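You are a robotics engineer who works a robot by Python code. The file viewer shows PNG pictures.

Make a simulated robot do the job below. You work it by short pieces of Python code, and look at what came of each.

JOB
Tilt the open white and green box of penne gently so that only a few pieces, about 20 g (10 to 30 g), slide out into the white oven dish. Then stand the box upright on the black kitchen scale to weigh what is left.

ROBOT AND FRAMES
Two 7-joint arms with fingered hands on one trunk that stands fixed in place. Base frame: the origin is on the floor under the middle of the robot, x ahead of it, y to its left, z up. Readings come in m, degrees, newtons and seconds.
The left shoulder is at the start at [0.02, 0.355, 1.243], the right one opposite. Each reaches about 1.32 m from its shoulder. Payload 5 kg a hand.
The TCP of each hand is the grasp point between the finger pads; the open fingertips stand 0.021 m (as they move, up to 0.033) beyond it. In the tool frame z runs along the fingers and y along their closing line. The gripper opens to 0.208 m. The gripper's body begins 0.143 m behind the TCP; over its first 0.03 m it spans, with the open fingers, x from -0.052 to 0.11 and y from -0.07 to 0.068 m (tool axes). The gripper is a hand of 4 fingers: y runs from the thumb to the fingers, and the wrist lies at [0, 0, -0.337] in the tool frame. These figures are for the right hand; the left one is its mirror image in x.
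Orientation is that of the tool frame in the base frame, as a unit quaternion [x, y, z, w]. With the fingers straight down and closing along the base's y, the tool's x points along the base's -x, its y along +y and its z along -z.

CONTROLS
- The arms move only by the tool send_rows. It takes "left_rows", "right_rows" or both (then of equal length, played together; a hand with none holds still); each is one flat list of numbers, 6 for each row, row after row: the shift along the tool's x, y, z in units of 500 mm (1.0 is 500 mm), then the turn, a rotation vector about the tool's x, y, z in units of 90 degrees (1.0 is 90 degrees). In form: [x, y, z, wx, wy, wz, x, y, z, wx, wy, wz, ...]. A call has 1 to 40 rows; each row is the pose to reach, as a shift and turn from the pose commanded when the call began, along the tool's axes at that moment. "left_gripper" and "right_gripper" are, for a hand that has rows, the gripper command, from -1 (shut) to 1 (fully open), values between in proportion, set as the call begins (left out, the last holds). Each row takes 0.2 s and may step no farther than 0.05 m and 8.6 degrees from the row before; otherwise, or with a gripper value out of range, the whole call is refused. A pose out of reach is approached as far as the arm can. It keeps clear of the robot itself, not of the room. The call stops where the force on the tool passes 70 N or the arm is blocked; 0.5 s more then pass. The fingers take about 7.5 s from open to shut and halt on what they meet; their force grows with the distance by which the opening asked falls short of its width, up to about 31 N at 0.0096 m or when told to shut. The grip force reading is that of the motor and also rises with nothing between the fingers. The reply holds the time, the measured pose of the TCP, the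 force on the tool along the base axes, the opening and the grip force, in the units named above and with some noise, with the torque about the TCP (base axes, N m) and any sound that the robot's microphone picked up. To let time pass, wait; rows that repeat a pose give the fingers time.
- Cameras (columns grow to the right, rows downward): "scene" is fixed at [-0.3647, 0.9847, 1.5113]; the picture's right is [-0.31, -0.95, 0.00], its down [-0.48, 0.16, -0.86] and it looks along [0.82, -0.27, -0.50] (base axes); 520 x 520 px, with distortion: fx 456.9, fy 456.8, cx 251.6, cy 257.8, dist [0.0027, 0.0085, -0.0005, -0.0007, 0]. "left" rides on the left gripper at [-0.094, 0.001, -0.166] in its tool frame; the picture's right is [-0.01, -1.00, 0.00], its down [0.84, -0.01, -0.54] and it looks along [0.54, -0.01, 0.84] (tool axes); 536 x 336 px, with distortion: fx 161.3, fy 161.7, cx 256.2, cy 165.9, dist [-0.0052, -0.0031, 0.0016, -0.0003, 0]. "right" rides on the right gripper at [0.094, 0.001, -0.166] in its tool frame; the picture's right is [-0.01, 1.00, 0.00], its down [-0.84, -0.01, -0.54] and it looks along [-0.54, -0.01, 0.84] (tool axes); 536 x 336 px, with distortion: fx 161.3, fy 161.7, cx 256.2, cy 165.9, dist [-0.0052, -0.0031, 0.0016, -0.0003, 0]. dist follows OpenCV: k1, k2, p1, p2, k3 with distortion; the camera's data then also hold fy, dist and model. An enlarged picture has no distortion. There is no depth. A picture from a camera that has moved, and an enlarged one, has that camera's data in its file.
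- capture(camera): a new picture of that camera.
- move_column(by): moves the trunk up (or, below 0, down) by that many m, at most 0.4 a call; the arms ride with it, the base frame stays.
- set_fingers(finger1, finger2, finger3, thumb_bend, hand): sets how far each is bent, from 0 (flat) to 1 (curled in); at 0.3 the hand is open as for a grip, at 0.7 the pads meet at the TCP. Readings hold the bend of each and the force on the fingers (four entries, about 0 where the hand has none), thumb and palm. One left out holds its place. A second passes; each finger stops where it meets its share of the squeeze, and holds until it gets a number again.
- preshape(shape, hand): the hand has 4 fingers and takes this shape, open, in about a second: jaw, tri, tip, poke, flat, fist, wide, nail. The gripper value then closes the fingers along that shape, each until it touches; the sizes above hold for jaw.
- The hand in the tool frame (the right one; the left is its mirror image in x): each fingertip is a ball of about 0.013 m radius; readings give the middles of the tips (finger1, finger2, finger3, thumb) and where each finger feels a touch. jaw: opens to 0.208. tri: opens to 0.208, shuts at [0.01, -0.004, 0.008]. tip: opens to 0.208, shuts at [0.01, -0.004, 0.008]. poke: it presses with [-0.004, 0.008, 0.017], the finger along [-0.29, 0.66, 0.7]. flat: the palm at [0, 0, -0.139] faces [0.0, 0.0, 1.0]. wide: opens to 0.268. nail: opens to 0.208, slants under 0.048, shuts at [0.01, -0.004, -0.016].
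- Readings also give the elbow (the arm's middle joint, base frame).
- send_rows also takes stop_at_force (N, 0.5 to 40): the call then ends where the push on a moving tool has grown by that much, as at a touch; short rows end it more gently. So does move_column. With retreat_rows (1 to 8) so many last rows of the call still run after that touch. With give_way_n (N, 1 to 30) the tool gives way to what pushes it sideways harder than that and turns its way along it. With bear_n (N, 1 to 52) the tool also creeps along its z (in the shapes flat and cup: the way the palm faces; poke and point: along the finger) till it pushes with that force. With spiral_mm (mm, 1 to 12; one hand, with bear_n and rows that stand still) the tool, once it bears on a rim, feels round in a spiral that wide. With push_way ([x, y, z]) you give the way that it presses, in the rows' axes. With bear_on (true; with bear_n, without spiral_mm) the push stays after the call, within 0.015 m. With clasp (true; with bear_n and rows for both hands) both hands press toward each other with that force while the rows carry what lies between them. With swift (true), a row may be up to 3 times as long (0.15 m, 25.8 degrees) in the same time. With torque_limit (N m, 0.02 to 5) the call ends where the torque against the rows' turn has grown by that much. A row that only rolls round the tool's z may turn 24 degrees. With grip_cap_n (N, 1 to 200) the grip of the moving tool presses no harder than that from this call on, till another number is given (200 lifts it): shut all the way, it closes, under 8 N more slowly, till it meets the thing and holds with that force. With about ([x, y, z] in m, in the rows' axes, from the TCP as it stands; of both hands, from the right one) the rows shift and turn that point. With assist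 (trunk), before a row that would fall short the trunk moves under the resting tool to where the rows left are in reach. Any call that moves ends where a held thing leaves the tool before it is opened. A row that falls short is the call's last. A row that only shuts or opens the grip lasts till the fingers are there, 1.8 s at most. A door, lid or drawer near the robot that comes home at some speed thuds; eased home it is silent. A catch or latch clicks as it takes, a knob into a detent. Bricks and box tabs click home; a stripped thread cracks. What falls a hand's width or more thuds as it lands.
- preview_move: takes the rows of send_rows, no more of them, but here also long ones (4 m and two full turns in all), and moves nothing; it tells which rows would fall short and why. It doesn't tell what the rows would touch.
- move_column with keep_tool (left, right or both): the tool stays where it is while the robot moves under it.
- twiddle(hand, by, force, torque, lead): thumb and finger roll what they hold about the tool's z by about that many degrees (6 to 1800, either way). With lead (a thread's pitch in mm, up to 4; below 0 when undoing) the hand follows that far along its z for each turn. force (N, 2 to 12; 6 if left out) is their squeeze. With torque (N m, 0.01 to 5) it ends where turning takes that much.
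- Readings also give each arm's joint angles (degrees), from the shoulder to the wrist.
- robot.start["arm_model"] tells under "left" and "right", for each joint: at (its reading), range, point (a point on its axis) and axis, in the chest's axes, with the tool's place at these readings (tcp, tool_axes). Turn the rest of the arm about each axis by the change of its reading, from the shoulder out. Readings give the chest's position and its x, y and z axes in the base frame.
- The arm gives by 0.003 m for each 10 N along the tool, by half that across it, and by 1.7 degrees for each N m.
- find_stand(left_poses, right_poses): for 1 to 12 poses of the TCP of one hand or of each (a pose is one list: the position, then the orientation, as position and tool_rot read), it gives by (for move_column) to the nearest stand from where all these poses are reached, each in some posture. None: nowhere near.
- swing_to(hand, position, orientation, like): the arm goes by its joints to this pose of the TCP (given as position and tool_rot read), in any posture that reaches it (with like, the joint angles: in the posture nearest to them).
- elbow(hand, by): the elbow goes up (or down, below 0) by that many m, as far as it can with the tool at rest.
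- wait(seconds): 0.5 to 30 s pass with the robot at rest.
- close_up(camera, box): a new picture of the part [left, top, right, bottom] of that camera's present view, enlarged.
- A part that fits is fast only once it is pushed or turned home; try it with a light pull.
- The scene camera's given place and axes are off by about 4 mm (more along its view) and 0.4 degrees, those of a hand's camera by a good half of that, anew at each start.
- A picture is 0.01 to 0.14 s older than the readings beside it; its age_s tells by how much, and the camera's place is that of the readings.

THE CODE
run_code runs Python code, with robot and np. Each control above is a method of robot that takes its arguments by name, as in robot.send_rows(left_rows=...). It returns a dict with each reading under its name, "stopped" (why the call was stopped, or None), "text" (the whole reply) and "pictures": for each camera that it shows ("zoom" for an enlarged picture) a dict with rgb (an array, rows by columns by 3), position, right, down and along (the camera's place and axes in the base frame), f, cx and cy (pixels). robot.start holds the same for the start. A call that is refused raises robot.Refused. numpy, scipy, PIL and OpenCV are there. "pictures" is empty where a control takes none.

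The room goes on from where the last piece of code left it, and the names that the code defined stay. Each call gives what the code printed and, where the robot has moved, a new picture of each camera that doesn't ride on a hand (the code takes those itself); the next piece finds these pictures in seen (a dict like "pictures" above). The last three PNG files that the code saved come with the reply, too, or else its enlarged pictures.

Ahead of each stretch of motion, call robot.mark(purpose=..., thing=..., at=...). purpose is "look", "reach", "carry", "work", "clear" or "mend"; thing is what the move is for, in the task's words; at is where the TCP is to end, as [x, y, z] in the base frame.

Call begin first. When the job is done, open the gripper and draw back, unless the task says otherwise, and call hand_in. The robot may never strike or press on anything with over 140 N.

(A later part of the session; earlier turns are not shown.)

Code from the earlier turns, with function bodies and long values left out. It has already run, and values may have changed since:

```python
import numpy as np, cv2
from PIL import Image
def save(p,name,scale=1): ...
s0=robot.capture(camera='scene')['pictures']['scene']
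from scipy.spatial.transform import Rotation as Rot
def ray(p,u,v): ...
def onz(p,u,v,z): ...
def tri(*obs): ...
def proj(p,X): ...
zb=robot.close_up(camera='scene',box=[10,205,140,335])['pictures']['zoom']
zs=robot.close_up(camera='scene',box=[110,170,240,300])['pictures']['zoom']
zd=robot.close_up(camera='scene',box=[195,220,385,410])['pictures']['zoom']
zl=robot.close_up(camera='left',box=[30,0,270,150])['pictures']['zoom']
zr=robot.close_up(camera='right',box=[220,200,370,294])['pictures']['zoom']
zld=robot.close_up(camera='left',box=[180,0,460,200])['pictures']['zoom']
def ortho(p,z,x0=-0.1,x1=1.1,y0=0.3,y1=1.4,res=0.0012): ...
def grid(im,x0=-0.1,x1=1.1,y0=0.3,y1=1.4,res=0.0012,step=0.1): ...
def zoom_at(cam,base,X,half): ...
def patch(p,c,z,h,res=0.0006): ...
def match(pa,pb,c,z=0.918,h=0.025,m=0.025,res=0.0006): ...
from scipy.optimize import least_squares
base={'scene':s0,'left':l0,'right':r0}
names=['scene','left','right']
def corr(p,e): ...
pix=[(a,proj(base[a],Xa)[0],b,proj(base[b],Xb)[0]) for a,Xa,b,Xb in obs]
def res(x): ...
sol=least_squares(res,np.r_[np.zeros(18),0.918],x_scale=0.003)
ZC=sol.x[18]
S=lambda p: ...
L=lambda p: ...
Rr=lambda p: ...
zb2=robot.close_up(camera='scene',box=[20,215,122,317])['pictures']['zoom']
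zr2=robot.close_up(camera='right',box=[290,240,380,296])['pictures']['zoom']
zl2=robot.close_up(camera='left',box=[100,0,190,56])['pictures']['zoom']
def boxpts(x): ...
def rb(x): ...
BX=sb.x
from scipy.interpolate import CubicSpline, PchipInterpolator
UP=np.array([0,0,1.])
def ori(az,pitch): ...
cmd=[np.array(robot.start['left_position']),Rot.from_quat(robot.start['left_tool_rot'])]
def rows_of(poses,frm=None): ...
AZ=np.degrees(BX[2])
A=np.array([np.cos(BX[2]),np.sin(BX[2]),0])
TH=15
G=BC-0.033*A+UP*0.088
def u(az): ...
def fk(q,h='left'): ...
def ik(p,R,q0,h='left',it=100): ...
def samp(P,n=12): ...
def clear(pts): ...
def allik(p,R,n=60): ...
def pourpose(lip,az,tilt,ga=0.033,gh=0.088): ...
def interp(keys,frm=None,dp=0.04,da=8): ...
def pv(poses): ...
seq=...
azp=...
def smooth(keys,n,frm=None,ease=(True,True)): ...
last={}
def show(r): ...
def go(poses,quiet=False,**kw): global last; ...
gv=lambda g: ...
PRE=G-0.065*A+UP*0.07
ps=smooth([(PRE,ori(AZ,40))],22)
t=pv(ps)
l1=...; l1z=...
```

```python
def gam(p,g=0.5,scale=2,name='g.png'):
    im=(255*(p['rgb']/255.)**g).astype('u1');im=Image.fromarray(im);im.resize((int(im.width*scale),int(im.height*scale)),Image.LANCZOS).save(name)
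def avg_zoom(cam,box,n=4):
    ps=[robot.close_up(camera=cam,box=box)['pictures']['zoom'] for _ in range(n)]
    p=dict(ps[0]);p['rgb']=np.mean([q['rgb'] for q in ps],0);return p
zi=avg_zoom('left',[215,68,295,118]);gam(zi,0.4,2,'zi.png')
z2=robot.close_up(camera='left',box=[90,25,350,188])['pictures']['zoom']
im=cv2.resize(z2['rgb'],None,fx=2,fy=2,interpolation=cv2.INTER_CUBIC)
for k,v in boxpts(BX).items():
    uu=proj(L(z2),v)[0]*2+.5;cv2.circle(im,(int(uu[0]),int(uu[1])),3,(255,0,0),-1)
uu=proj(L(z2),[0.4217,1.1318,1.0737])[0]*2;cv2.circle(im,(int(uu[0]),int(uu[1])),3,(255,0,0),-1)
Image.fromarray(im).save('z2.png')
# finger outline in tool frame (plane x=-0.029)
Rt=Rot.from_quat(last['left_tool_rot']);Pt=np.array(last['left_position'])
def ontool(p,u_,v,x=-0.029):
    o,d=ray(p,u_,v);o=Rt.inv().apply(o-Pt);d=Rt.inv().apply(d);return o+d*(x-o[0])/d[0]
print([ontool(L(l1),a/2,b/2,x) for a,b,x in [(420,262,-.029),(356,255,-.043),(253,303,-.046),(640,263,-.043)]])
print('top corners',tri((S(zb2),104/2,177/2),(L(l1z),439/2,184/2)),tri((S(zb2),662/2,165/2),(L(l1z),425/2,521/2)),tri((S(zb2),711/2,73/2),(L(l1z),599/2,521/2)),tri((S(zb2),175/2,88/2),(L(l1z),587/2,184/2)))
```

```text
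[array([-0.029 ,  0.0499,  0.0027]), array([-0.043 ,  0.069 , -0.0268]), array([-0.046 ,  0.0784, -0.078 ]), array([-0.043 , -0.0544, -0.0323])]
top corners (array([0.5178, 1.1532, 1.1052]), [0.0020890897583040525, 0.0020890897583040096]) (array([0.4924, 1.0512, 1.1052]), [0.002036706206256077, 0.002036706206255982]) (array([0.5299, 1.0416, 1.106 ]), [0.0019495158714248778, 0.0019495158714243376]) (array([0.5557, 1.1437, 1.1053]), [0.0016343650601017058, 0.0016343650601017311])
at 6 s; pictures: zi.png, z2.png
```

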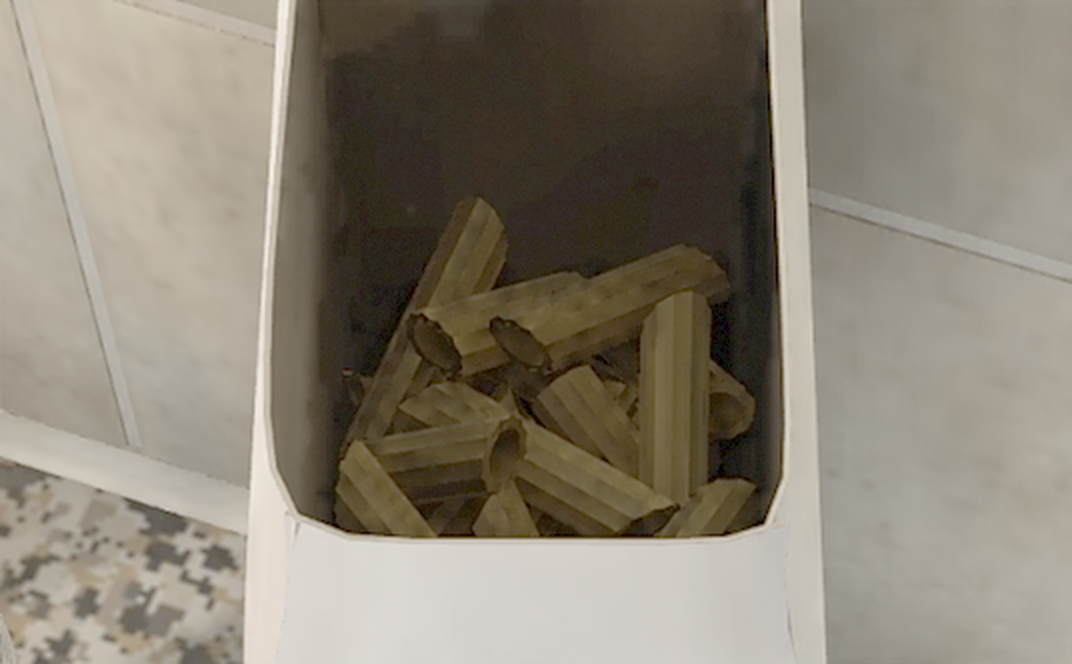

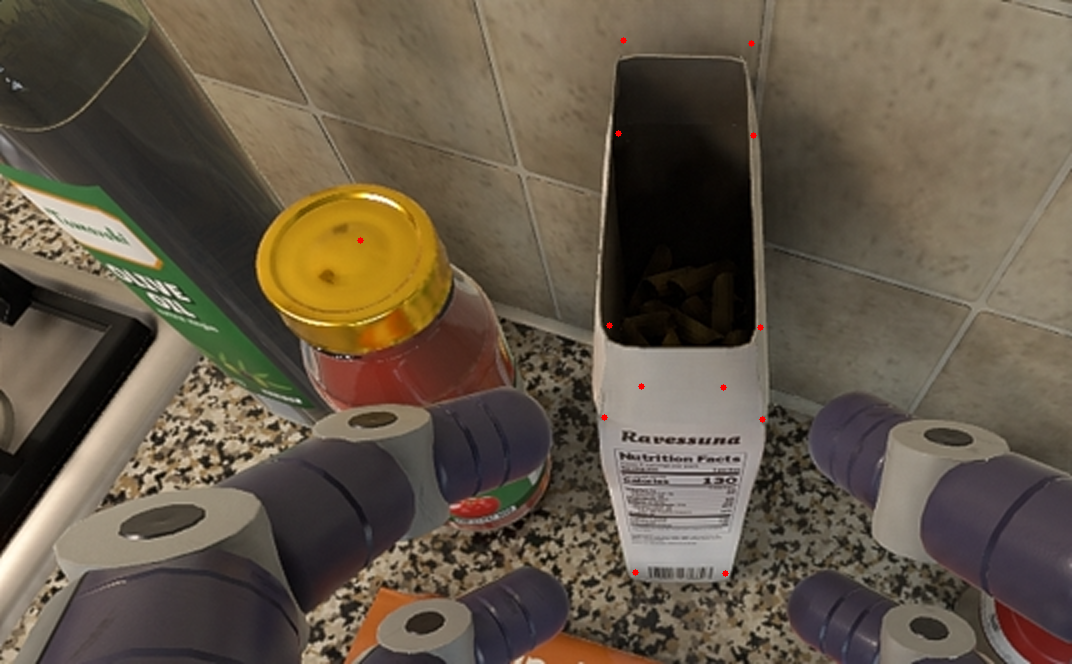

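```python
pairs=[((a,base[a],ua),(b,base[b],ub)) for a,ua,b,ub in pix]
for c in [(0.42,0.88),(0.48,0.84),(0.44,0.82),(0.53,0.82),(0.57,1.04),(0.32,1.15)]:
    X=[c[0],c[1],ZC]
    pa=zoom_at('scene',s0,X,45);pb=zoom_at('left',l1,X,40)
    d,mx=match(pa,pb,c,z=ZC,h=0.018);print(c,d,mx)
    if mx>0.8: pairs.append((('scene',s0,proj(s0,X)[0]),('left',l1,proj(l1,[c[0]+d[0],c[1]+d[1],ZC])[0])))
tp=[(('scene',zb2,(104/2,177/2)),('left',l1z,(439/2,184/2))),(('scene',zb2,(662/2,165/2)),('left',l1z,(425/2,521/2))),(('scene',zb2,(711/2,73/2)),('left',l1z,(599/2,521/2))),(('scene',zb2,(175/2,88/2)),('left',l1z,(587/2,184/2))),
(('left',zl2,(777/2,183/2)),('left',z2,(628/2,581/2)))]
def res2(x):
    e={n:x[6*i:6*i+6] for i,n in enumerate(names)};r=[]
    for (a,pa,ua),(b,pb,ub) in pairs:
        r+=list((onz(corr(pa,e[a]),*ua,x[18])-onz(corr(pb,e[b]),*ub,x[18]))[:2]/0.0007)
    for (a,pa,ua),(b,pb,ub) in tp:
        o1,d1=ray(corr(pa,e[a]),*ua);o2,d2=ray(corr(pb,e[b]),*ub);n=np.cross(d1,d2);r.append((o1-o2)@n/np.linalg.norm(n)/0.001)
    # fingertip midline
    for uu,xx in (((680/2,440/2),-.029),((679/2,606/2),.029)):
        o,d=ray(corr(z2,e['left']),*uu);w=Pt+Rt.apply([xx,0,0.008])-o;v=Rt.inv().apply(w-d*(w@d));r+=list(v/np.array([.002,.0005,.002]))
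    for i,k in enumerate([1,.55,.55]):
        r+=list(x[6*i:6*i+3]/(np.array([.003,.003,.005])*k))+list(x[6*i+3:6*i+6]/(np.radians(.3)*k))
    return np.array(r)
sol=least_squares(res2,sol.x,x_scale=0.003);print(sol.x,sol.cost)
E={n:sol.x[6*i:6*i+6] for i,n in enumerate(names)};ZC=sol.x[18]
O=[(S(zb2),'tFL',104,177),(S(zb2),'tFR',662,165),(S(zb2),'tBR',711,73),(S(zb2),'tBL',175,88),(S(zb2),'sFL',102,345),(S(zb2),'sFR',718,327),(S(zb2),'sBR',785,225),(S(zb2),'bFR',845,982),(S(zb2),'bBR',897,865),
(Rr(zr2),'bFR',432,90),(Rr(zr2),'bBR',318,110),(L(zl2),'bFR',777,183),(L(l1z),'tFL',439,184),(L(l1z),'tFR',425,521),(L(l1z),'tBR',599,521),(L(l1z),'tBL',587,184),(L(z2),'bFR',628,581),(L(z2),'bBR',730,581)]
sb=least_squares(rb,BX);BX=sb.x;print(BX,np.degrees(BX[2]),np.abs(sb.fun).max())
A=np.array([np.cos(BX[2]),np.sin(BX[2]),0]);N=np.array([A[1],-A[0],0]);BC=np.array([BX[0],BX[1],ZC]);AZ=np.degrees(BX[2])
J=tri((S(zb),133,261),(L(zl),205/2,230/2),(L(z2),347/2,252/2));print('jar',J,(J[0]-BC)@A,(J[0]-BC)@N)
for p,uu in ((L(z2),(517/2,380/2)),(S(zb2),(68/2,810/2)),(L(zl),(380/2,357/2)),(L(zl),(270/2,115/2))):
    o,d=ray(p,*uu);n=np.cross(d,UP);print('jar r',(J[0]-o)@n/np.linalg.norm(n))
print([ontool(L(l1),a/2,b/2,x) for a,b,x in [(356,255,-.043),(253,303,-.046),(640,263,-.043)]])
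print('scale',tri((S(zs),180,221),(Rr(zr),247/2,399/2)))
print('handle corners',tri((S(zd),196,360),(L(zld),418/2,515/2)),tri((S(zd),60,273),(L(zld),355/2,378/2)))
Image.fromarray(np.zeros((8,8,3),'u1')).save('n.png')
```

```text
(0.42, 0.88) [-0.005 -0.002] 0.9925821423530579
(0.48, 0.84) [-0.005 -0.002] 0.871266782283783
(0.44, 0.82) [ 0.0214 -0.0146] 0.43225011229515076
(0.53, 0.82) [-0.0044 -0.002 ] 0.9612631797790527
(0.57, 1.04) [ 0.0106 -0.011 ] 0.43395742774009705
(0.32, 1.15) [-0.0224  0.0208] 0.29900556802749634
[-0.0004 -0.0023 -0.0024 -0.0033  0.0005 -0.0043  0.002  -0.0012  0.0047
 -0.0012  0.0017 -0.0002 -0.0003 -0.0007  0.0041  0.0057 -0.0037 -0.0024
  0.9121] 12.136622602569876
[0.5247 1.0963 1.3225 0.1166 0.0503 0.1575 0.1917 0.1043 0.0387] 75.77524212523161 4.408504619908826
jar (array([0.4199, 1.1284, 1.0721]), [0.00022319829550366573, 0.0007403421697870974, 0.0006621326963894677]) 0.0053787569880483195 -0.10946329789473215
jar r -0.03548217181581365
jar r 0.0373594814786298
jar r 0.03919931636194739
jar r -0.03677979280837303
[array([-0.043 ,  0.0671, -0.0249]), array([-0.046 ,  0.0764, -0.0758]), array([-0.043 , -0.0555, -0.0302])]
scale (array([0.835 , 0.8876, 0.9304]), [4.355636550660142e-05, 4.3556365506220614e-05])
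handle corners (array([0.2011, 0.7748, 0.9683]), [0.0010904995893967504, 0.0010904995893967328]) (array([0.3127, 0.8349, 0.9693]), [0.00011032053788103397, 0.00011032053788102782])
at 6 s; pictures: n.png
```

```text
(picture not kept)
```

```python
GA,GH=0.022,0.088
G=BC-GA*A+UP*GH
ps=smooth([(G,ori(AZ,TH))],10)
t=pv(ps);print(t)
if t.startswith('every'):
    r=go(ps+[ps[-1]]*2)
    l2=robot.capture(camera='left')['pictures']['left'];save(l2,'l2.png',2)
    ok=r['stopped'] is None and np.linalg.norm(np.array(r['left_position'])-G)<0.003 and max(r['left_finger forces'])<0.5
    print(ok)
    if ok:
        r=go([ps[-1]]*3,left_gripper=-1,grip_cap_n=12)
        l3=robot.capture(camera='left')['pictures']['left'];save(l3,'l3.png',2)
```

```text
every row is in reach
  stopped None
  time 11.2
  left_position [0.5197, 1.0752, 0.9991]
  left_tool_rot [-0.488, 0.625, 0.376, 0.48]
  left_ft_force [0.2, -0.7, 0.0]
  left_mean force [0.3, -0.15, -0.19]
  left_moment [0.01, -0.01, 0.03]
  left_finger_gap 0.0723
  left_finger_force 0.1
  left_shape jaw
  left_bend [0.56, 0.56, 0.56, 0.56]
  left_finger forces [0.0, 0.1, 0.1, 0.0, 0.0, 0.0]
  left_fingertips [[-0.0292, 0.0488, 0.0087], [0.0296, 0.049, 0.0074], [0.0296, -0.0497, 0.0075], [-0.0293, -0.0488, 0.0075]]
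  left_joint angles [114.9, 6.7, 131.3, 112.9, 32.9, -40.9, -61.0]
  left_elbow [0.4854, 0.4455, 1.4328]
  left joints allow a turn about the tool's z of [0.0, -260.0]
  err [ 0.0004  0.0002 -0.001 ] [0.1343 0.056  0.257 ]
True
  stopped None
  time 12.8
  left_position [0.5197, 1.0753, 0.9992]
  left_tool_rot [-0.488, 0.625, 0.375, 0.48]
  left_ft_force [-0.3, 1.0, 0.2]
  left_mean force [0.14, 0.33, 0.18]
  left_moment [0.03, 0.03, -0.03]
  left_finger_gap 0.0531
  left_finger_force 12.2
  left_shape jaw
  left_bend [0.61, 0.61, 0.61, 0.6]
  left_finger forces [9.2, 9.2, 9.1, 0.0, 9.6, 0.0]
  left_fingertips [[-0.0288, 0.0377, 0.0078], [0.0288, 0.0377, 0.0077], [0.0291, -0.0379, 0.0081], [-0.0293, -0.0373, 0.0082]]
  left_touch [[-0.029, 0.0279, 0.0087], [0.0285, 0.0277, 0.0084], [0.0294, -0.0277, 0.008], [-0.0285, -0.0269, 0.0086]]
  left_joint angles [114.9, 6.7, 131.3, 112.9, 32.9, -40.9, -61.0]
  left_elbow [0.4854, 0.4455, 1.4328]
  left joints allow a turn about the tool's z of [0.0, -260.0]
  err [ 0.0004  0.0003 -0.0009] [0.0626 0.0002 0.2021]
at 13 s; pictures: scene, l2.png, l3.png
```

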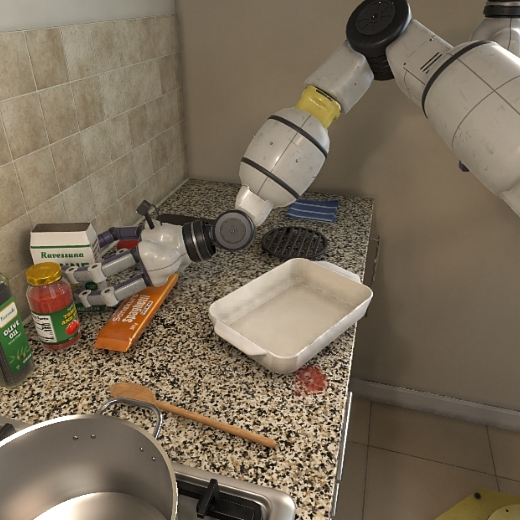

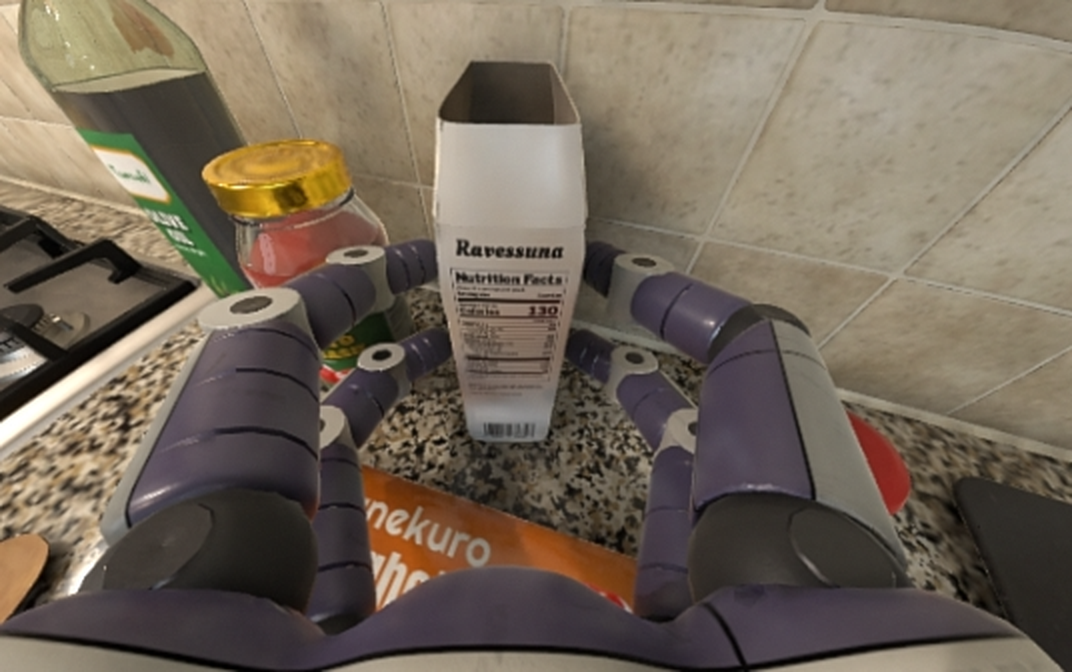

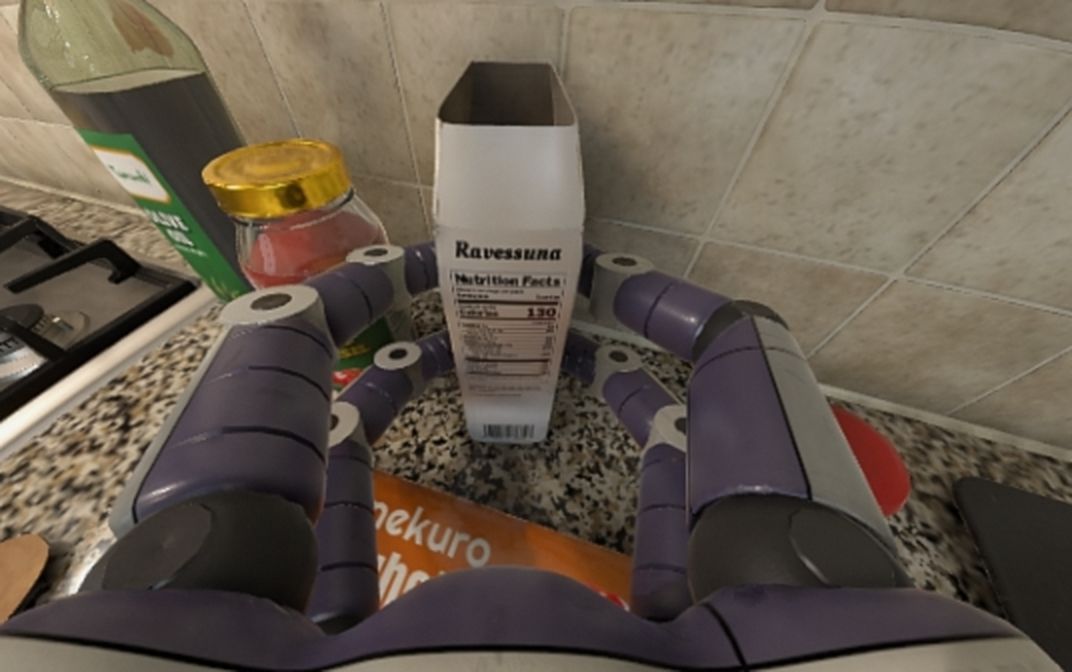

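```python
Rg=Rot.from_quat(last['left_tool_rot']);Pg=np.array(last['left_position'])
BT={k:ori(AZ,TH).inv().apply(v-Pg) for k,v in boxpts(BX).items()}
LIPT=(BT['tFL']+BT['tBL'])/2
def pp(lip,az,tilt):
    R=ori(az,TH+tilt);return np.array(lip,float)-R.apply(LIPT),R
edges=[('b'+a,'s'+a) for a in ('FL','FR','BL','BR')]+[('s'+a,'t'+a) for a in ('FL','FR','BL','BR')]+[(l+a,l+b) for l in 'bt' for a,b in (('FL','FR'),('FR','BR'),('BR','BL'),('BL','FL'))]
BS=np.vstack([np.linspace(BT[a],BT[b],25) for a,b in edges])
DU=np.array([0.468,-0.884,0]);DV=np.array([0.884,0.468,0]);DC=np.array([0.325,0.676,0.918])
def dish_sd(X): return np.maximum(np.abs((X-DC)@DU)-0.15,np.abs((X-DC)@DV)-0.107)
def report(ps):
    for p,R in ps:
        X=p+R.apply(BS);lip=p+R.apply(LIPT)
        wall=((np.array([0.6114,1.1224,0])-X)@np.array([.553,.833,0])).min()
        m=X[:,2]<1.08;jar=(np.linalg.norm(X[m,:2]-J[0][:2],axis=1).min()-0.039) if m.any() else 9
        m=np.abs(dish_sd(X)-0.005)<0.02;rim=(X[m,2].min()-0.974) if m.any() else 9
        bu=R.apply(BT['sFL']-BT['bFL']);tl=np.degrees(np.arccos(bu[2]/np.linalg.norm(bu)))
        print(p,'lip',lip,'in %.3f tilt %.0f low %.3f wall %.3f jar %.3f rim %.3f'%(-dish_sd(lip),tl,X[:,2].min(),wall,jar,rim))
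AZP=154;LX,LY=0.322,0.718
keys=[(G+UP*0.05-A*0.02,ori(AZ,TH)),(np.array([0.485,0.95,1.11]),ori(AZ+6,TH+18)),pp([0.40,0.89,1.14],112,48),pp([LX,LY+0.012,1.055],AZP-6,74)]
ps=smooth(keys,32);report(ps);print(pv(ps))
print(pv(ps+[pp([LX,LY,0.995],AZP,90),pp([LX,LY,0.97],AZP,115),pp([LX,LY,1.0],AZP,90),pp([LX,LY+0.02,1.07],AZP-6,72)]))
```

```text
[0.5192 1.0744 1.0028] lip [0.537  1.1459 1.1074] in -0.300 tilt 0 low 0.916 wall 0.007 jar 0.045 rim 9.000
[0.5187 1.0725 1.0108] lip [0.5365 1.144  1.1154] in -0.299 tilt 0 low 0.924 wall 0.009 jar 0.045 rim 9.000
[0.5178 1.0687 1.0234] lip [0.5356 1.1402 1.128 ] in -0.296 tilt 0 low 0.936 wall 0.013 jar 0.045 rim 9.000
[0.5161 1.0623 1.0387] lip [0.5339 1.1339 1.1433] in -0.292 tilt 0 low 0.952 wall 0.019 jar 0.045 rim 9.000
[0.5137 1.053  1.0535] lip [0.5315 1.1246 1.158 ] in -0.285 tilt 0 low 0.966 wall 0.028 jar 0.045 rim 9.000
[0.5094 1.0377 1.0684] lip [0.5274 1.1123 1.1708] in -0.276 tilt 2 low 0.979 wall 0.041 jar 0.044 rim 9.000
[0.5033 1.0165 1.0834] lip [0.5215 1.0974 1.1808] in -0.264 tilt 5 low 0.989 wall 0.059 jar 0.042 rim 9.000
[0.4962 0.9917 1.0965] lip [0.5139 1.0808 1.1867] in -0.249 tilt 10 low 0.997 wall 0.079 jar 0.048 rim 9.000
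[0.4893 0.9671 1.106 ] lip [0.5056 1.0638 1.1882] in -0.234 tilt 15 low 1.001 wall 0.099 jar 0.062 rim 9.000
[0.4839 0.9453 1.1107] lip [0.4975 1.0479 1.186 ] in -0.220 tilt 19 low 1.002 wall 0.117 jar 0.079 rim 9.000
[0.4791 0.9247 1.1135] lip [0.4888 1.032  1.1824] in -0.204 tilt 22 low 1.003 wall 0.134 jar 0.098 rim 9.000
[0.4746 0.9039 1.116 ] lip [0.479  1.0156 1.1784] in -0.188 tilt 26 low 1.003 wall 0.152 jar 0.117 rim 9.000
[0.4703 0.8833 1.1182] lip [0.4684 0.9986 1.1739] in -0.171 tilt 29 low 1.003 wall 0.171 jar 0.139 rim 9.000
[0.4661 0.8631 1.1201] lip [0.4573 0.9811 1.169 ] in -0.153 tilt 32 low 1.004 wall 0.191 jar 0.162 rim 9.000
[0.4622 0.8435 1.1217] lip [0.4458 0.9632 1.1638] in -0.134 tilt 36 low 1.004 wall 0.211 jar 0.182 rim 9.000
[0.4585 0.8247 1.123 ] lip [0.4342 0.9453 1.1584] in -0.116 tilt 39 low 1.005 wall 0.232 jar 0.201 rim 9.000
[0.455  0.807  1.1239] lip [0.4229 0.9274 1.1528] in -0.097 tilt 42 low 1.006 wall 0.252 jar 0.215 rim 9.000
[0.4517 0.7905 1.1245] lip [0.4122 0.9101 1.1471] in -0.080 tilt 45 low 1.006 wall 0.272 jar 0.232 rim 0.080
[0.4486 0.7755 1.1248] lip [0.4022 0.8936 1.1413] in -0.063 tilt 47 low 1.007 wall 0.290 jar 0.243 rim 0.033
[0.4457 0.7619 1.1246] lip [0.3929 0.878  1.1353] in -0.048 tilt 50 low 1.007 wall 0.308 jar 0.254 rim 0.033
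[0.4428 0.7487 1.1237] lip [0.3836 0.862  1.1287] in -0.032 tilt 53 low 1.007 wall 0.326 jar 0.264 rim 0.033
[0.4401 0.736  1.1223] lip [0.3743 0.8458 1.1214] in -0.016 tilt 55 low 1.007 wall 0.344 jar 0.275 rim 0.033
[0.4375 0.7239 1.1202] lip [0.3653 0.8294 1.1134] in -0.000 tilt 58 low 1.006 wall 0.362 jar 0.281 rim 0.032
[0.435  0.7124 1.1176] lip [0.3566 0.8128 1.105 ] in 0.015 tilt 61 low 1.005 wall 0.380 jar 0.288 rim 0.031
[0.4326 0.7017 1.1145] lip [0.3484 0.7962 1.096 ] in 0.030 tilt 63 low 1.004 wall 0.398 jar 0.296 rim 0.030
[0.4305 0.6921 1.1111] lip [0.341  0.7803 1.087 ] in 0.044 tilt 66 low 1.002 wall 0.415 jar 0.306 rim 0.028
[0.4287 0.6839 1.1075] lip [0.3348 0.7659 1.0784] in 0.056 tilt 68 low 1.001 wall 0.429 jar 0.316 rim 0.027
[0.4272 0.6773 1.1042] lip [0.3299 0.7534 1.0706] in 0.066 tilt 70 low 0.999 wall 0.440 jar 0.329 rim 0.025
[0.4261 0.6723 1.1012] lip [0.3263 0.7433 1.064 ] in 0.074 tilt 72 low 0.998 wall 0.449 jar 0.339 rim 0.024
[0.4253 0.6689 1.0989] lip [0.3238 0.7359 1.0591] in 0.080 tilt 73 low 0.997 wall 0.456 jar 0.347 rim 0.023
[0.4248 0.6669 1.0975] lip [0.3225 0.7315 1.056 ] in 0.083 tilt 74 low 0.996 wall 0.456 jar 0.351 rim 0.022
[0.4247 0.6662 1.097 ] lip [0.322 0.73  1.055] in 0.084 tilt 74 low 0.996 wall 0.456 jar 0.353 rim 0.022
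left hand would fall short: row 11, 23, 24, 25, 26, 27, 28, 29, 30, 31, 32 (row 11: the arm would meet the other arm; short by 0.02 m and 4.0 degrees; another posture of the arm reaches the last pose; with assist the robot looks for a place from which the rows are in reach)
left hand would fall short: row 11, 23, 24, 25, 26, 27, 28, 29, 30, 31, 32, 33, 34, 35, 36 (row 11: the arm would meet the other arm; short by 0.02 m and 4.0 degrees; another posture of the arm reaches the last pose; with assist the robot looks for a place from which the rows are in reach)
at 13 s; pictures: scene
```

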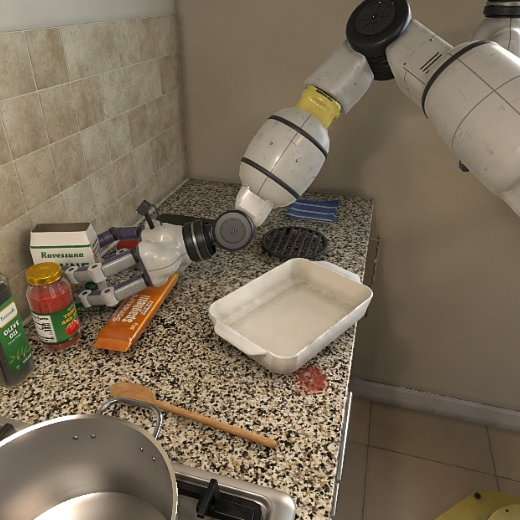

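```python
def short(t):
    return 'OK' if t.startswith('every') else t.split('short: ')[1][:110]
for AZP in (150,140,130):
  for mid in ((np.array([0.485,0.97,1.11]),AZ+3,25,[0.38,0.90,1.14],95,52),(np.array([0.49,0.98,1.11]),AZ+10,28,[0.36,0.90,1.13],115,55)):
    keys=[(G+UP*0.05-A*0.02,ori(AZ,TH)),(mid[0],ori(mid[1],TH+mid[2])),pp(mid[3],mid[4],mid[5]),pp([0.305,0.735,1.04],AZP-8,80)]
    ps=smooth(keys,32)
    print(AZP,mid[4],short(pv(ps+[pp([0.315,0.72,0.995],AZP,90),pp([0.315,0.72,0.97],AZP,115),pp([0.315,0.72,1.0],AZP,90),pp([0.305,0.745,1.07],AZP-6,75)])))
```

```text
150 95 row 36 (row 36: the arm would meet the robot's body; short by 0.004 m and 2.0 degrees; another posture of the 
150 115 row 11, 24, 25, 26, 27, 28, 29, 30, 31, 32, 33, 34, 35, 36 (row 11: the arm would meet the other arm; short by
140 95 row 36 (row 36: the arm would meet the robot's body; short by 0.007 m and 3.0 degrees; another posture of the 
140 115 row 12, 24, 25, 26, 27, 28, 29, 30, 31, 32, 33, 34, 35, 36 (row 12: the arm would meet the other arm; short by
130 95 OK
130 115 row 12, 24, 25, 26, 27, 28, 29, 30, 31, 32, 33, 34, 35, 36 (row 12: the arm would meet the other arm; short by
at 13 s; pictures: scene
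```

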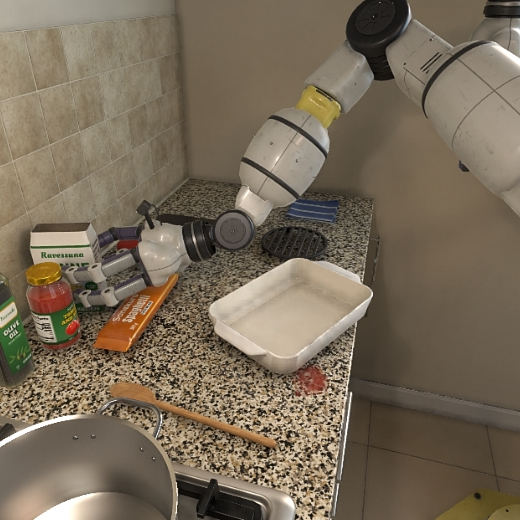

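```python
AZP=150
keys=[(G+UP*0.05-A*0.02,ori(AZ,TH)),(np.array([0.485,0.97,1.11]),ori(AZ+3,TH+25)),pp([0.38,0.90,1.14],95,52),pp([0.31,0.73,1.04],AZP-4,78)]
ps=smooth(keys,32);report(ps[::2]+ps[-1:]);print(short(pv(ps)))
SC=np.array([0.787,0.815,0.931])
for bk in (pp([0.305,0.745,1.06],AZP-6,78),pp([0.31,0.76,1.06],AZP-15,76),pp([0.30,0.75,1.08],AZP,76)):
  for azs in (10,25):
    tail=[pp([0.315,0.72,0.995],AZP,90),pp([0.315,0.72,0.97],AZP,110),pp([0.315,0.72,1.0],AZP,90),bk,pp([0.42,0.90,1.14],90,50),(np.array([0.62,0.90,1.10]),ori(45,TH+20)),(SC+UP*0.13-GA*u(azs),ori(azs,TH)),(SC+UP*0.085-GA*u(azs),ori(azs,TH))]
    print(azs,short(pv(ps+tail)))
```

```text
[0.5191 1.0741 1.0031] lip [0.5369 1.1456 1.1077] in -0.300 tilt 0 low 0.916 wall 0.008 jar 0.045 rim 9.000
[0.5174 1.067  1.026 ] lip [0.5352 1.1385 1.1306] in -0.295 tilt 0 low 0.939 wall 0.015 jar 0.045 rim 9.000
[0.513  1.0507 1.0567] lip [0.5309 1.1227 1.1609] in -0.284 tilt 0 low 0.969 wall 0.030 jar 0.045 rim 9.000
[0.5043 1.0232 1.0838] lip [0.5252 1.1082 1.1772] in -0.272 tilt 8 low 0.986 wall 0.050 jar 0.043 rim 9.000
[0.4916 0.9875 1.1043] lip [0.5143 1.0908 1.1763] in -0.254 tilt 21 low 0.995 wall 0.073 jar 0.050 rim 9.000
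[0.4735 0.9445 1.1155] lip [0.4916 1.0586 1.1705] in -0.219 tilt 29 low 1.000 wall 0.111 jar 0.080 rim 9.000
[0.443  0.8877 1.1241] lip [0.4536 1.009  1.1633] in -0.163 tilt 37 low 1.006 wall 0.173 jar 0.133 rim 9.000
[0.4114 0.8287 1.1304] lip [0.4128 0.9544 1.1542] in -0.101 tilt 44 low 1.012 wall 0.239 jar 0.201 rim 0.038
[0.3926 0.7818 1.1335] lip [0.3839 0.9091 1.1434] in -0.054 tilt 50 low 1.016 wall 0.292 jar 0.247 rim 0.042
[0.3915 0.7524 1.1331] lip [0.3719 0.8789 1.1308] in -0.029 tilt 56 low 1.018 wall 0.322 jar 0.274 rim 0.044
[0.3919 0.7255 1.1301] lip [0.3584 0.8483 1.1166] in -0.003 tilt 61 low 1.018 wall 0.354 jar 0.289 rim 0.044
[0.3932 0.7017 1.1245] lip [0.3434 0.8171 1.1006] in 0.025 tilt 66 low 1.015 wall 0.386 jar 0.296 rim 0.042
[0.3958 0.6825 1.1163] lip [0.3288 0.7862 1.0827] in 0.052 tilt 70 low 1.011 wall 0.419 jar 0.305 rim 0.038
[0.3999 0.6703 1.1062] lip [0.3177 0.7591 1.0646] in 0.073 tilt 74 low 1.005 wall 0.446 jar 0.328 rim 0.031
[0.4043 0.6653 1.0968] lip [0.3119 0.7402 1.0496] in 0.087 tilt 76 low 0.999 wall 0.462 jar 0.346 rim 0.025
[0.4073 0.6645 1.0911] lip [0.3102 0.7311 1.0411] in 0.094 tilt 78 low 0.995 wall 0.468 jar 0.355 rim 0.021
[0.4077 0.6645 1.0903] lip [0.31 0.73 1.04] in 0.095 tilt 78 low 0.994 wall 0.469 jar 0.356 rim 0.020
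OK
10 OK
25 OK
10 OK
25 OK
10 OK
25 OK
at 13 s; pictures: scene
```

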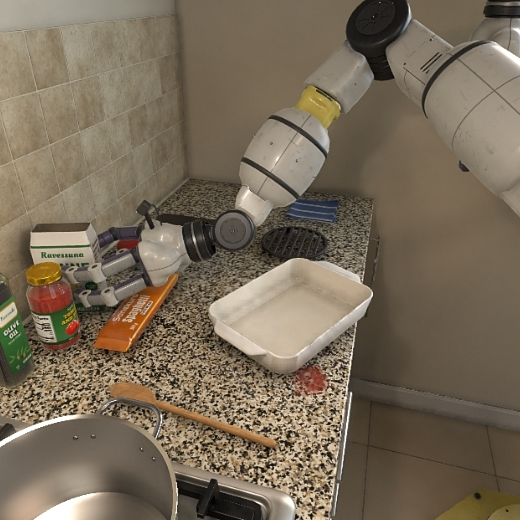

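```python
robot.mark(purpose='carry',thing='box of penne',at=[float(v) for v in ps[-1][0]])
r=go(ps)
def look(n=3):
    global zm,zdish,lh
    lip=cmd[0]+cmd[1].apply(LIPT)
    u_,v=proj(S(s0),lip+UP*0.045)[0]
    zm=avg_zoom('scene',[int(u_-42),int(v-42),int(u_+42),int(v+42)],n);gam(zm,0.5,1.6,'zm.png')
    lh=avg_zoom('left',[156,0,356,125],n);gam(lh,0.6,2,'lh.png')
look()
save(robot.capture(camera='left')['pictures']['left'],'l4.png',2)
```

```text
stopped None
  time 19.6
  left_position [0.4085, 0.6653, 1.0885]
  left_tool_rot [0.956, -0.294, 0.024, 0.009]
  left_ft_force [0.6, -0.7, -2.0]
  left_moment [-0.01, 0.04, -0.01]
  left_finger_gap 0.0531
  left_finger_force 11.6
  left_shape jaw
  left_bend [0.61, 0.61, 0.61, 0.6]
  left_finger forces [9.3, 9.4, 9.1, 0.0, 9.6, 0.0]
  left_fingertips [[-0.0288, 0.0377, 0.0078], [0.0288, 0.0377, 0.0077], [0.0291, -0.0379, 0.0081], [-0.0293, -0.0373, 0.0082]]
  left_touch [[-0.029, 0.0282, 0.0084], [0.0287, 0.0279, 0.0077], [0.0285, -0.027, 0.008], [-0.0292, -0.0273, 0.0076]]
  left_joint angles [151.3, -10.5, 122.6, 124.2, 40.5, 55.2, -22.7]
  left_elbow [0.2795, 0.2925, 1.6758]
  left joints allow a turn about the tool's z of [180.0, -20.0]
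  err [ 0.0008  0.0008 -0.0018] [-0.1079  0.1567 -0.1933]
at 20 s; pictures: scene, zm.png, lh.png, l4.png
```

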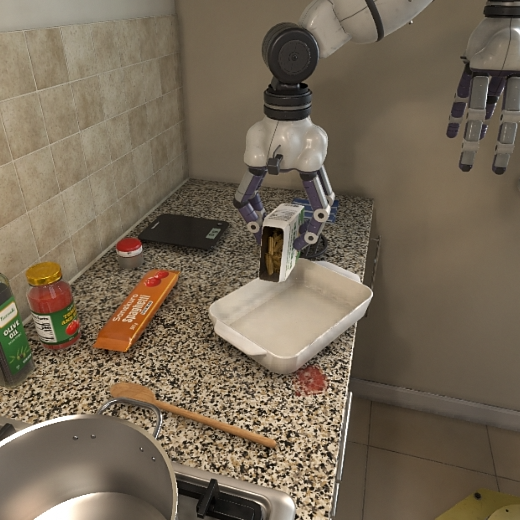

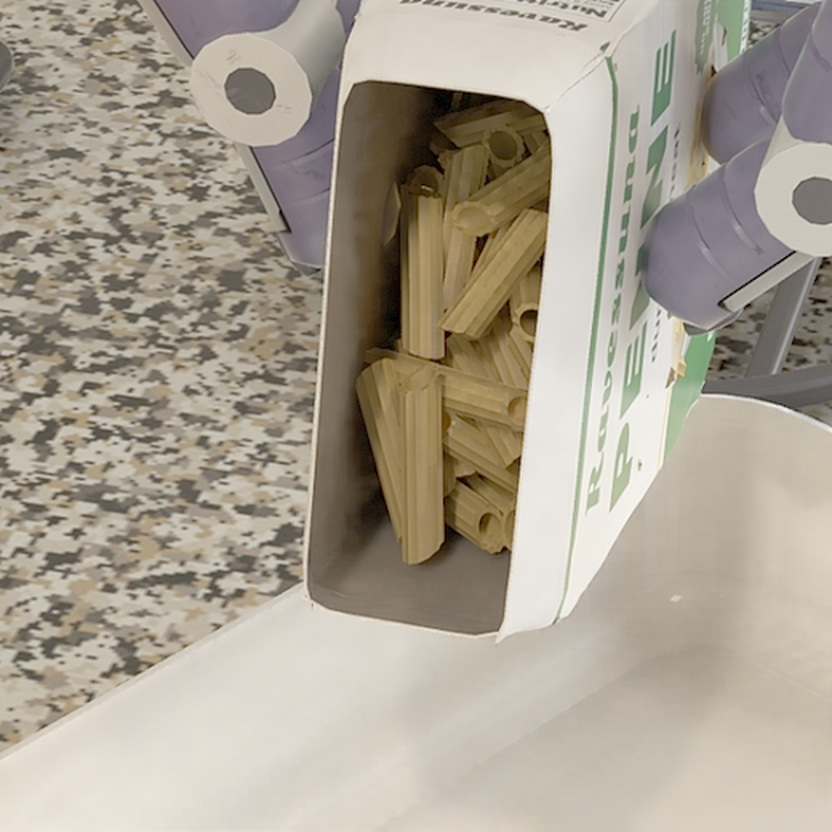

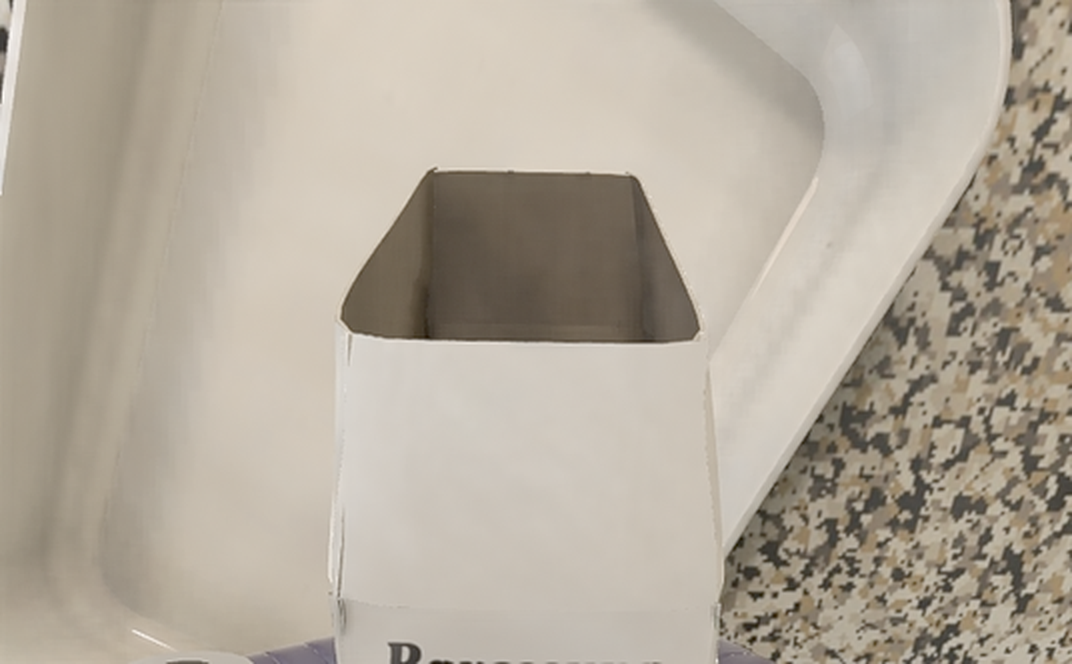

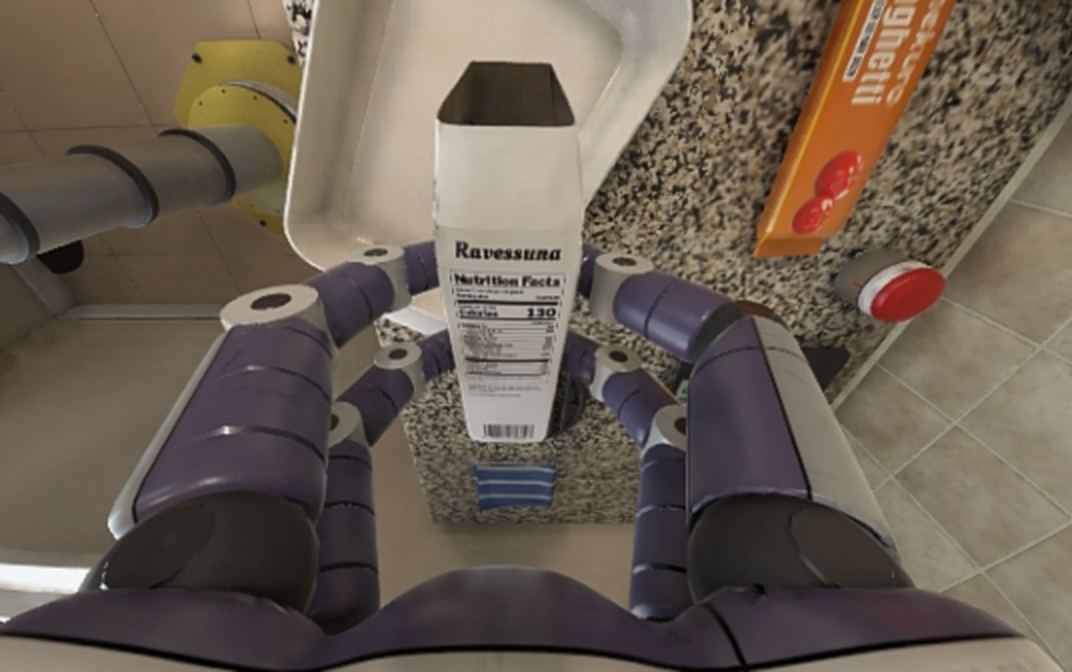

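```python
robot.mark(purpose='work',thing='box of penne',at=[float(v) for v in cmd[0]])
W0=[]
for i in range(3):
    r=robot.wait(seconds=4);W0.append((r['time'],r['left_mean force'],r.get('right_mean force')));print(W0[-1],r['left_moment'])
print(r['text'])
```

```text
(23.8, [0.08, 0.03, -2.12], [-0.07, -0.01, -0.02]) [0.01, 0.04, 0.02]
(27.8, [0.03, 0.16, -2.09], [0.01, -0.05, 0.15]) [0.01, 0.04, 0.0]
(31.8, [-0.08, -0.01, -2.12], [-0.04, -0.04, 0.08]) [0.02, 0.03, 0.01]
time: 31.8
left_position: [0.4082, 0.6653, 1.0888]
left_tool_rot: [0.955, -0.295, 0.023, 0.008]
left_ft_force: [0.5, 0.4, -2.0]
left_mean force: [-0.08, -0.01, -2.12]
left_moment: [0.02, 0.03, 0.01]
left_finger_gap: 0.0531
left_finger_force: 11.7
left_shape: jaw
left_bend: [0.61, 0.61, 0.61, 0.6]
left_finger forces: [9.4, 9.3, 9.0, 0.1, 9.5, 0.0]
left_fingertips: [[-0.0288, 0.0377, 0.0078], [0.0288, 0.0377, 0.0077], [0.0291, -0.0379, 0.0081], [-0.0293, -0.0373, 0.0082]]
left_touch: [[-0.0289, 0.0274, 0.0081], [0.0298, 0.0283, 0.0087], [0.0291, -0.0269, 0.008], [-0.0283, -0.0272, 0.0076]]
left_joint angles: [151.3, -10.5, 122.6, 124.2, 40.5, 55.2, -22.8]
left_elbow: [0.2795, 0.2925, 1.6758]
right_position: [0.3998, 0.2437, 1.2346]
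right_tool_rot: [-0.482, 0.876, 0.0, 0.0]
right_ft_force: [-0.1, 0.1, 0.7]
right_mean force: [-0.04, -0.04, 0.08]
right_moment: [0.0, 0.02, 0.02]
right_finger_gap: 0.2078
right_finger_force: 0.0
right_shape: jaw
right_bend: [0.3, 0.3, 0.3, 0.3]
right_finger forces: [0.0, 0.1, 0.0, 0.0, 0.0, 0.0]
right_fingertips: [[0.0286, 0.1151, 0.0092], [-0.029, 0.116, 0.0098], [-0.029, -0.1165, 0.0087], [0.0286, -0.117, 0.0079]]
right_joint angles: [111.5, -13.6, -70.5, 83.4, -70.1, 105.6, 135.8]
right_elbow: [0.4679, -0.1993, 1.4312]
trunk travel left (down, up): [-0.621, 0.0]
chest position: [-0.0003, -0.0006, 1.2428]
chest axes: [[1.0, 0.0, 0.0007], [0.0, 1.0, -0.0001], [-0.0007, 0.0001, 1.0]]
at 32 s; pictures: scene
```

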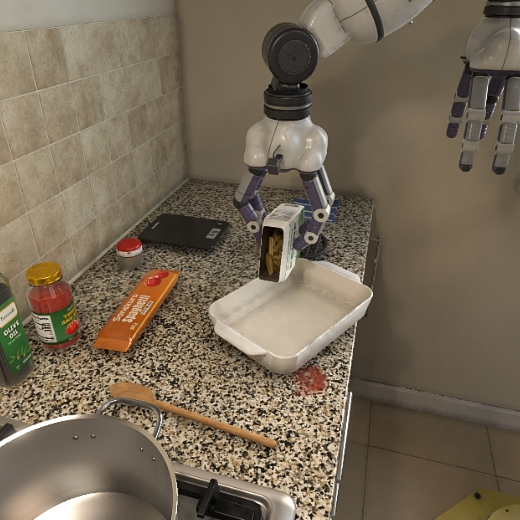

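```python
r=robot.wait(seconds=24);W0.append((r['time'],r['left_mean force'],r.get('right_mean force')));print(W0[-1])
def lipz(t): return float(np.interp(t,[78,90,100,110,125],[1.04,0.998,0.982,0.968,0.96]))
def P_(t):
    k=min(1,max(0,(t-78)/12))
    return pp([0.31+0.008*k,0.73-0.016*k,lipz(t)],146+7*k,t)
report([P_(t) for t in (84,90,95,100,105,110,120)])
print(short(pv([P_(t) for t in (84,90,95,100,105,110,120,110,100,90,84,78)])))
TILT=78
def tilt_to(t,n,quiet=True):
    global TILT
    ps=[P_(x) for x in np.linspace(TILT,t,n+1)[1:]]
    r=go(ps,quiet=quiet);TILT=t
    print('t',r['time'],'tilt',t,r['stopped'],'err',np.array(r['left_position'])-ps[-1][0],np.degrees((Rot.from_quat(r['left_tool_rot'])*ps[-1][1].inv()).magnitude()).round(2),[l for l in r['text'].split('\n') if 'sound' in l or 'hear' in l or 'short' in l])
    return r
tilt_to(88,10);look()
```

```text
(55.8, [0.01, 0.02, -2.09], [-0.02, 0.01, -0.03])
[0.4104 0.6656 1.0814] lip [0.314 0.722 1.019] in 0.095 tilt 84 low 0.993 wall 0.462 jar 0.362 rim 0.019
[0.4114 0.6668 1.0717] lip [0.318 0.714 0.998] in 0.095 tilt 90 low 0.992 wall 0.456 jar 0.369 rim 0.018
[0.4053 0.6699 1.0725] lip [0.318 0.714 0.99 ] in 0.095 tilt 95 low 0.987 wall 0.456 jar 0.367 rim 0.019
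[0.3985 0.6733 1.0727] lip [0.318 0.714 0.982] in 0.095 tilt 100 low 0.982 wall 0.456 jar 0.365 rim 0.020
[0.3912 0.6771 1.0733] lip [0.318 0.714 0.975] in 0.095 tilt 105 low 0.975 wall 0.456 jar 0.363 rim 0.023
[0.3833 0.6811 1.073 ] lip [0.318 0.714 0.968] in 0.095 tilt 110 low 0.968 wall 0.457 jar 0.362 rim 0.027
[0.366  0.6899 1.0788] lip [0.318  0.714  0.9627] in 0.095 tilt 120 low 0.963 wall 0.458 jar 0.358 rim 0.043
row 12 (row 12: the arm would meet the robot's body; short by 0.004 m and 3.0 degrees; another posture of the 
t 58.3 tilt 88 None err [ 0.0007  0.     -0.0014] 0.22 []
at 59 s; pictures: scene, zm.png, lh.png
```

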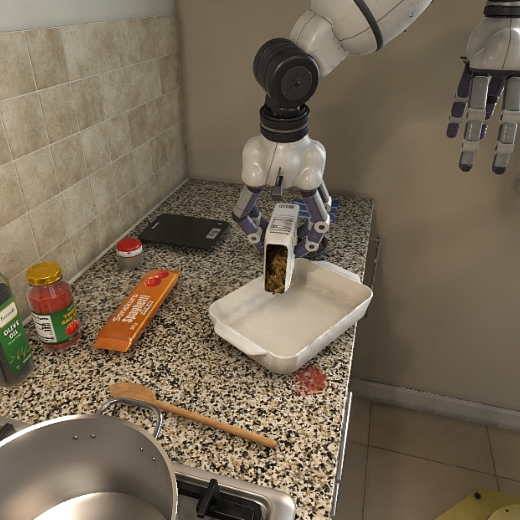

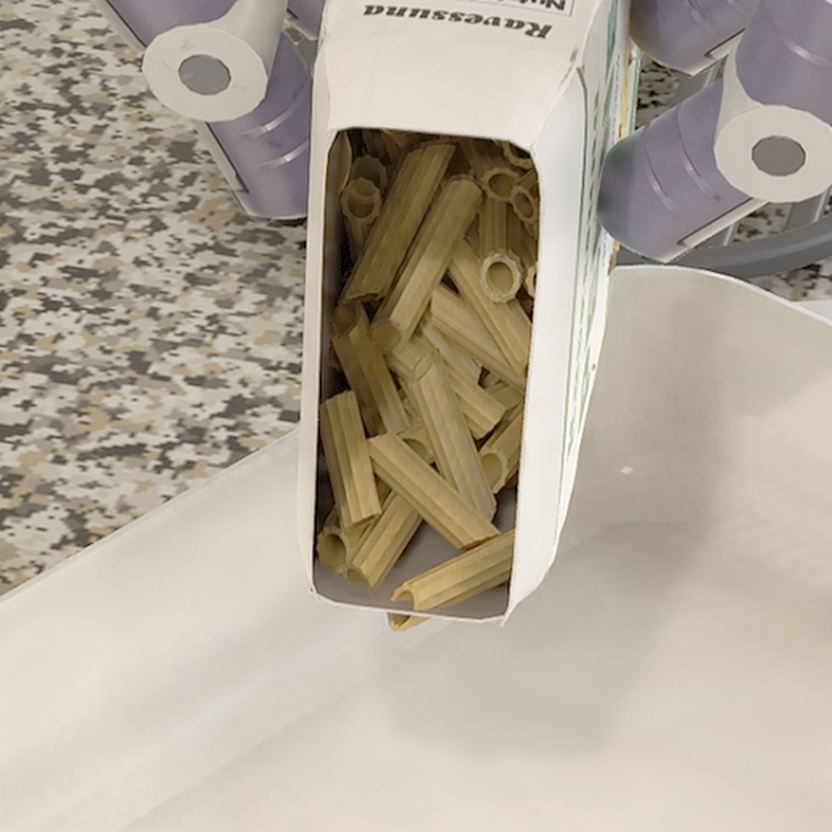

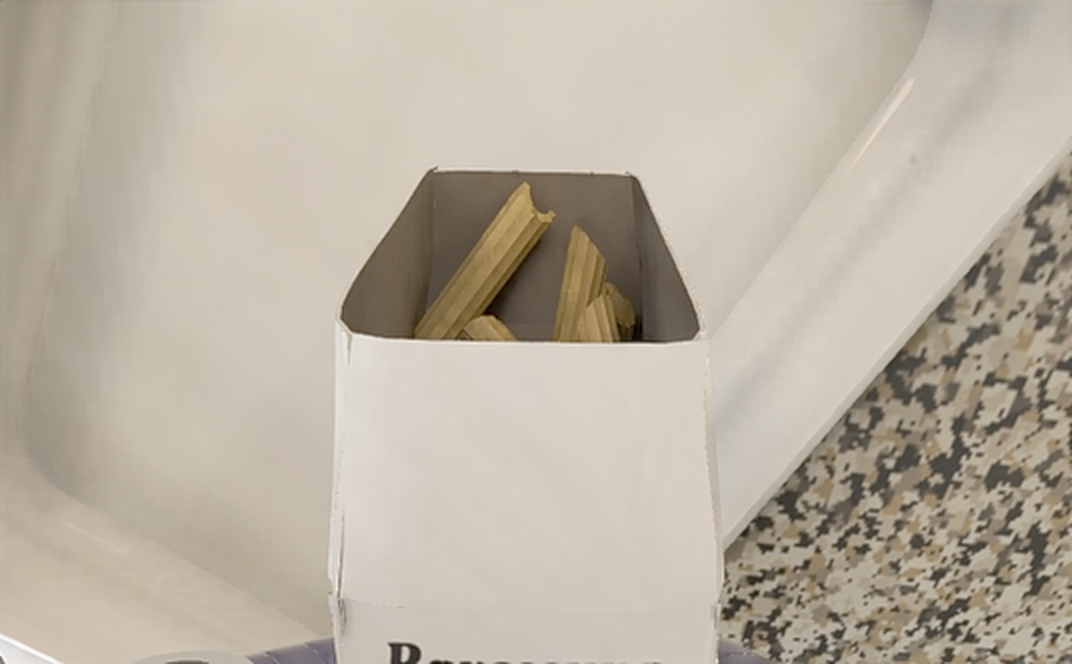

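```python
def dishpic():
    p=robot.close_up(camera='scene',box=[205,230,375,400])['pictures']['zoom']
    hsv=cv2.cvtColor(p['rgb'],cv2.COLOR_RGB2HSV)
    m=((hsv[...,0]>12)&(hsv[...,0]<30)&(hsv[...,1]>95)&(hsv[...,2]>70)).astype('u1')
    roi=np.zeros(m.shape,'u1')
    C=[DC+DU*a*0.135+DV*b*0.095+UP*0.055 for a,b in ((1,1),(1,-1),(-1,-1),(-1,1))]
    cv2.fillPoly(roi,[proj(S(p),C).astype('i4')],1)
    bx=np.zeros(m.shape,'u1');cv2.fillPoly(bx,[cv2.convexHull(proj(S(p),cmd[0]+cmd[1].apply(BS)).astype('i4'))],1)
    bx=cv2.dilate(bx,np.ones((21,21),'u1'))
    return p,int((m*roi*(1-bx)).sum())
p,a0=dishpic();print(a0)
while TILT<95:
    tilt_to(TILT+1,2);p,a=dishpic();print(a)
    if a>a0+120:break
look();p,a=dishpic();print(a);save(p,'dishp.png',2)
```

```text
0
t 59.3 tilt 89 None err [ 0.0012  0.0007 -0.0006] 0.29 []
0
t 60.2 tilt 90 None err [ 0.0014  0.0008 -0.0014] 0.37 []
0
t 61.0 tilt 91 None err [-0.0001  0.     -0.002 ] 0.1 []
0
t 61.6 tilt 92 None err [ 0.0018  0.     -0.0008] 0.32 []
0
t 62.3 tilt 93 None err [ 0.0001 -0.0002 -0.0014] 0.26 []
0
t 63.1 tilt 94 None err [ 0.0002 -0.0002 -0.0006] 0.08 []
0
t 63.9 tilt 95 None err [ 0.0007 -0.0006 -0.0011] 0.23 []
0
0
at 64 s; pictures: scene, zm.png, lh.png, dishp.png
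```

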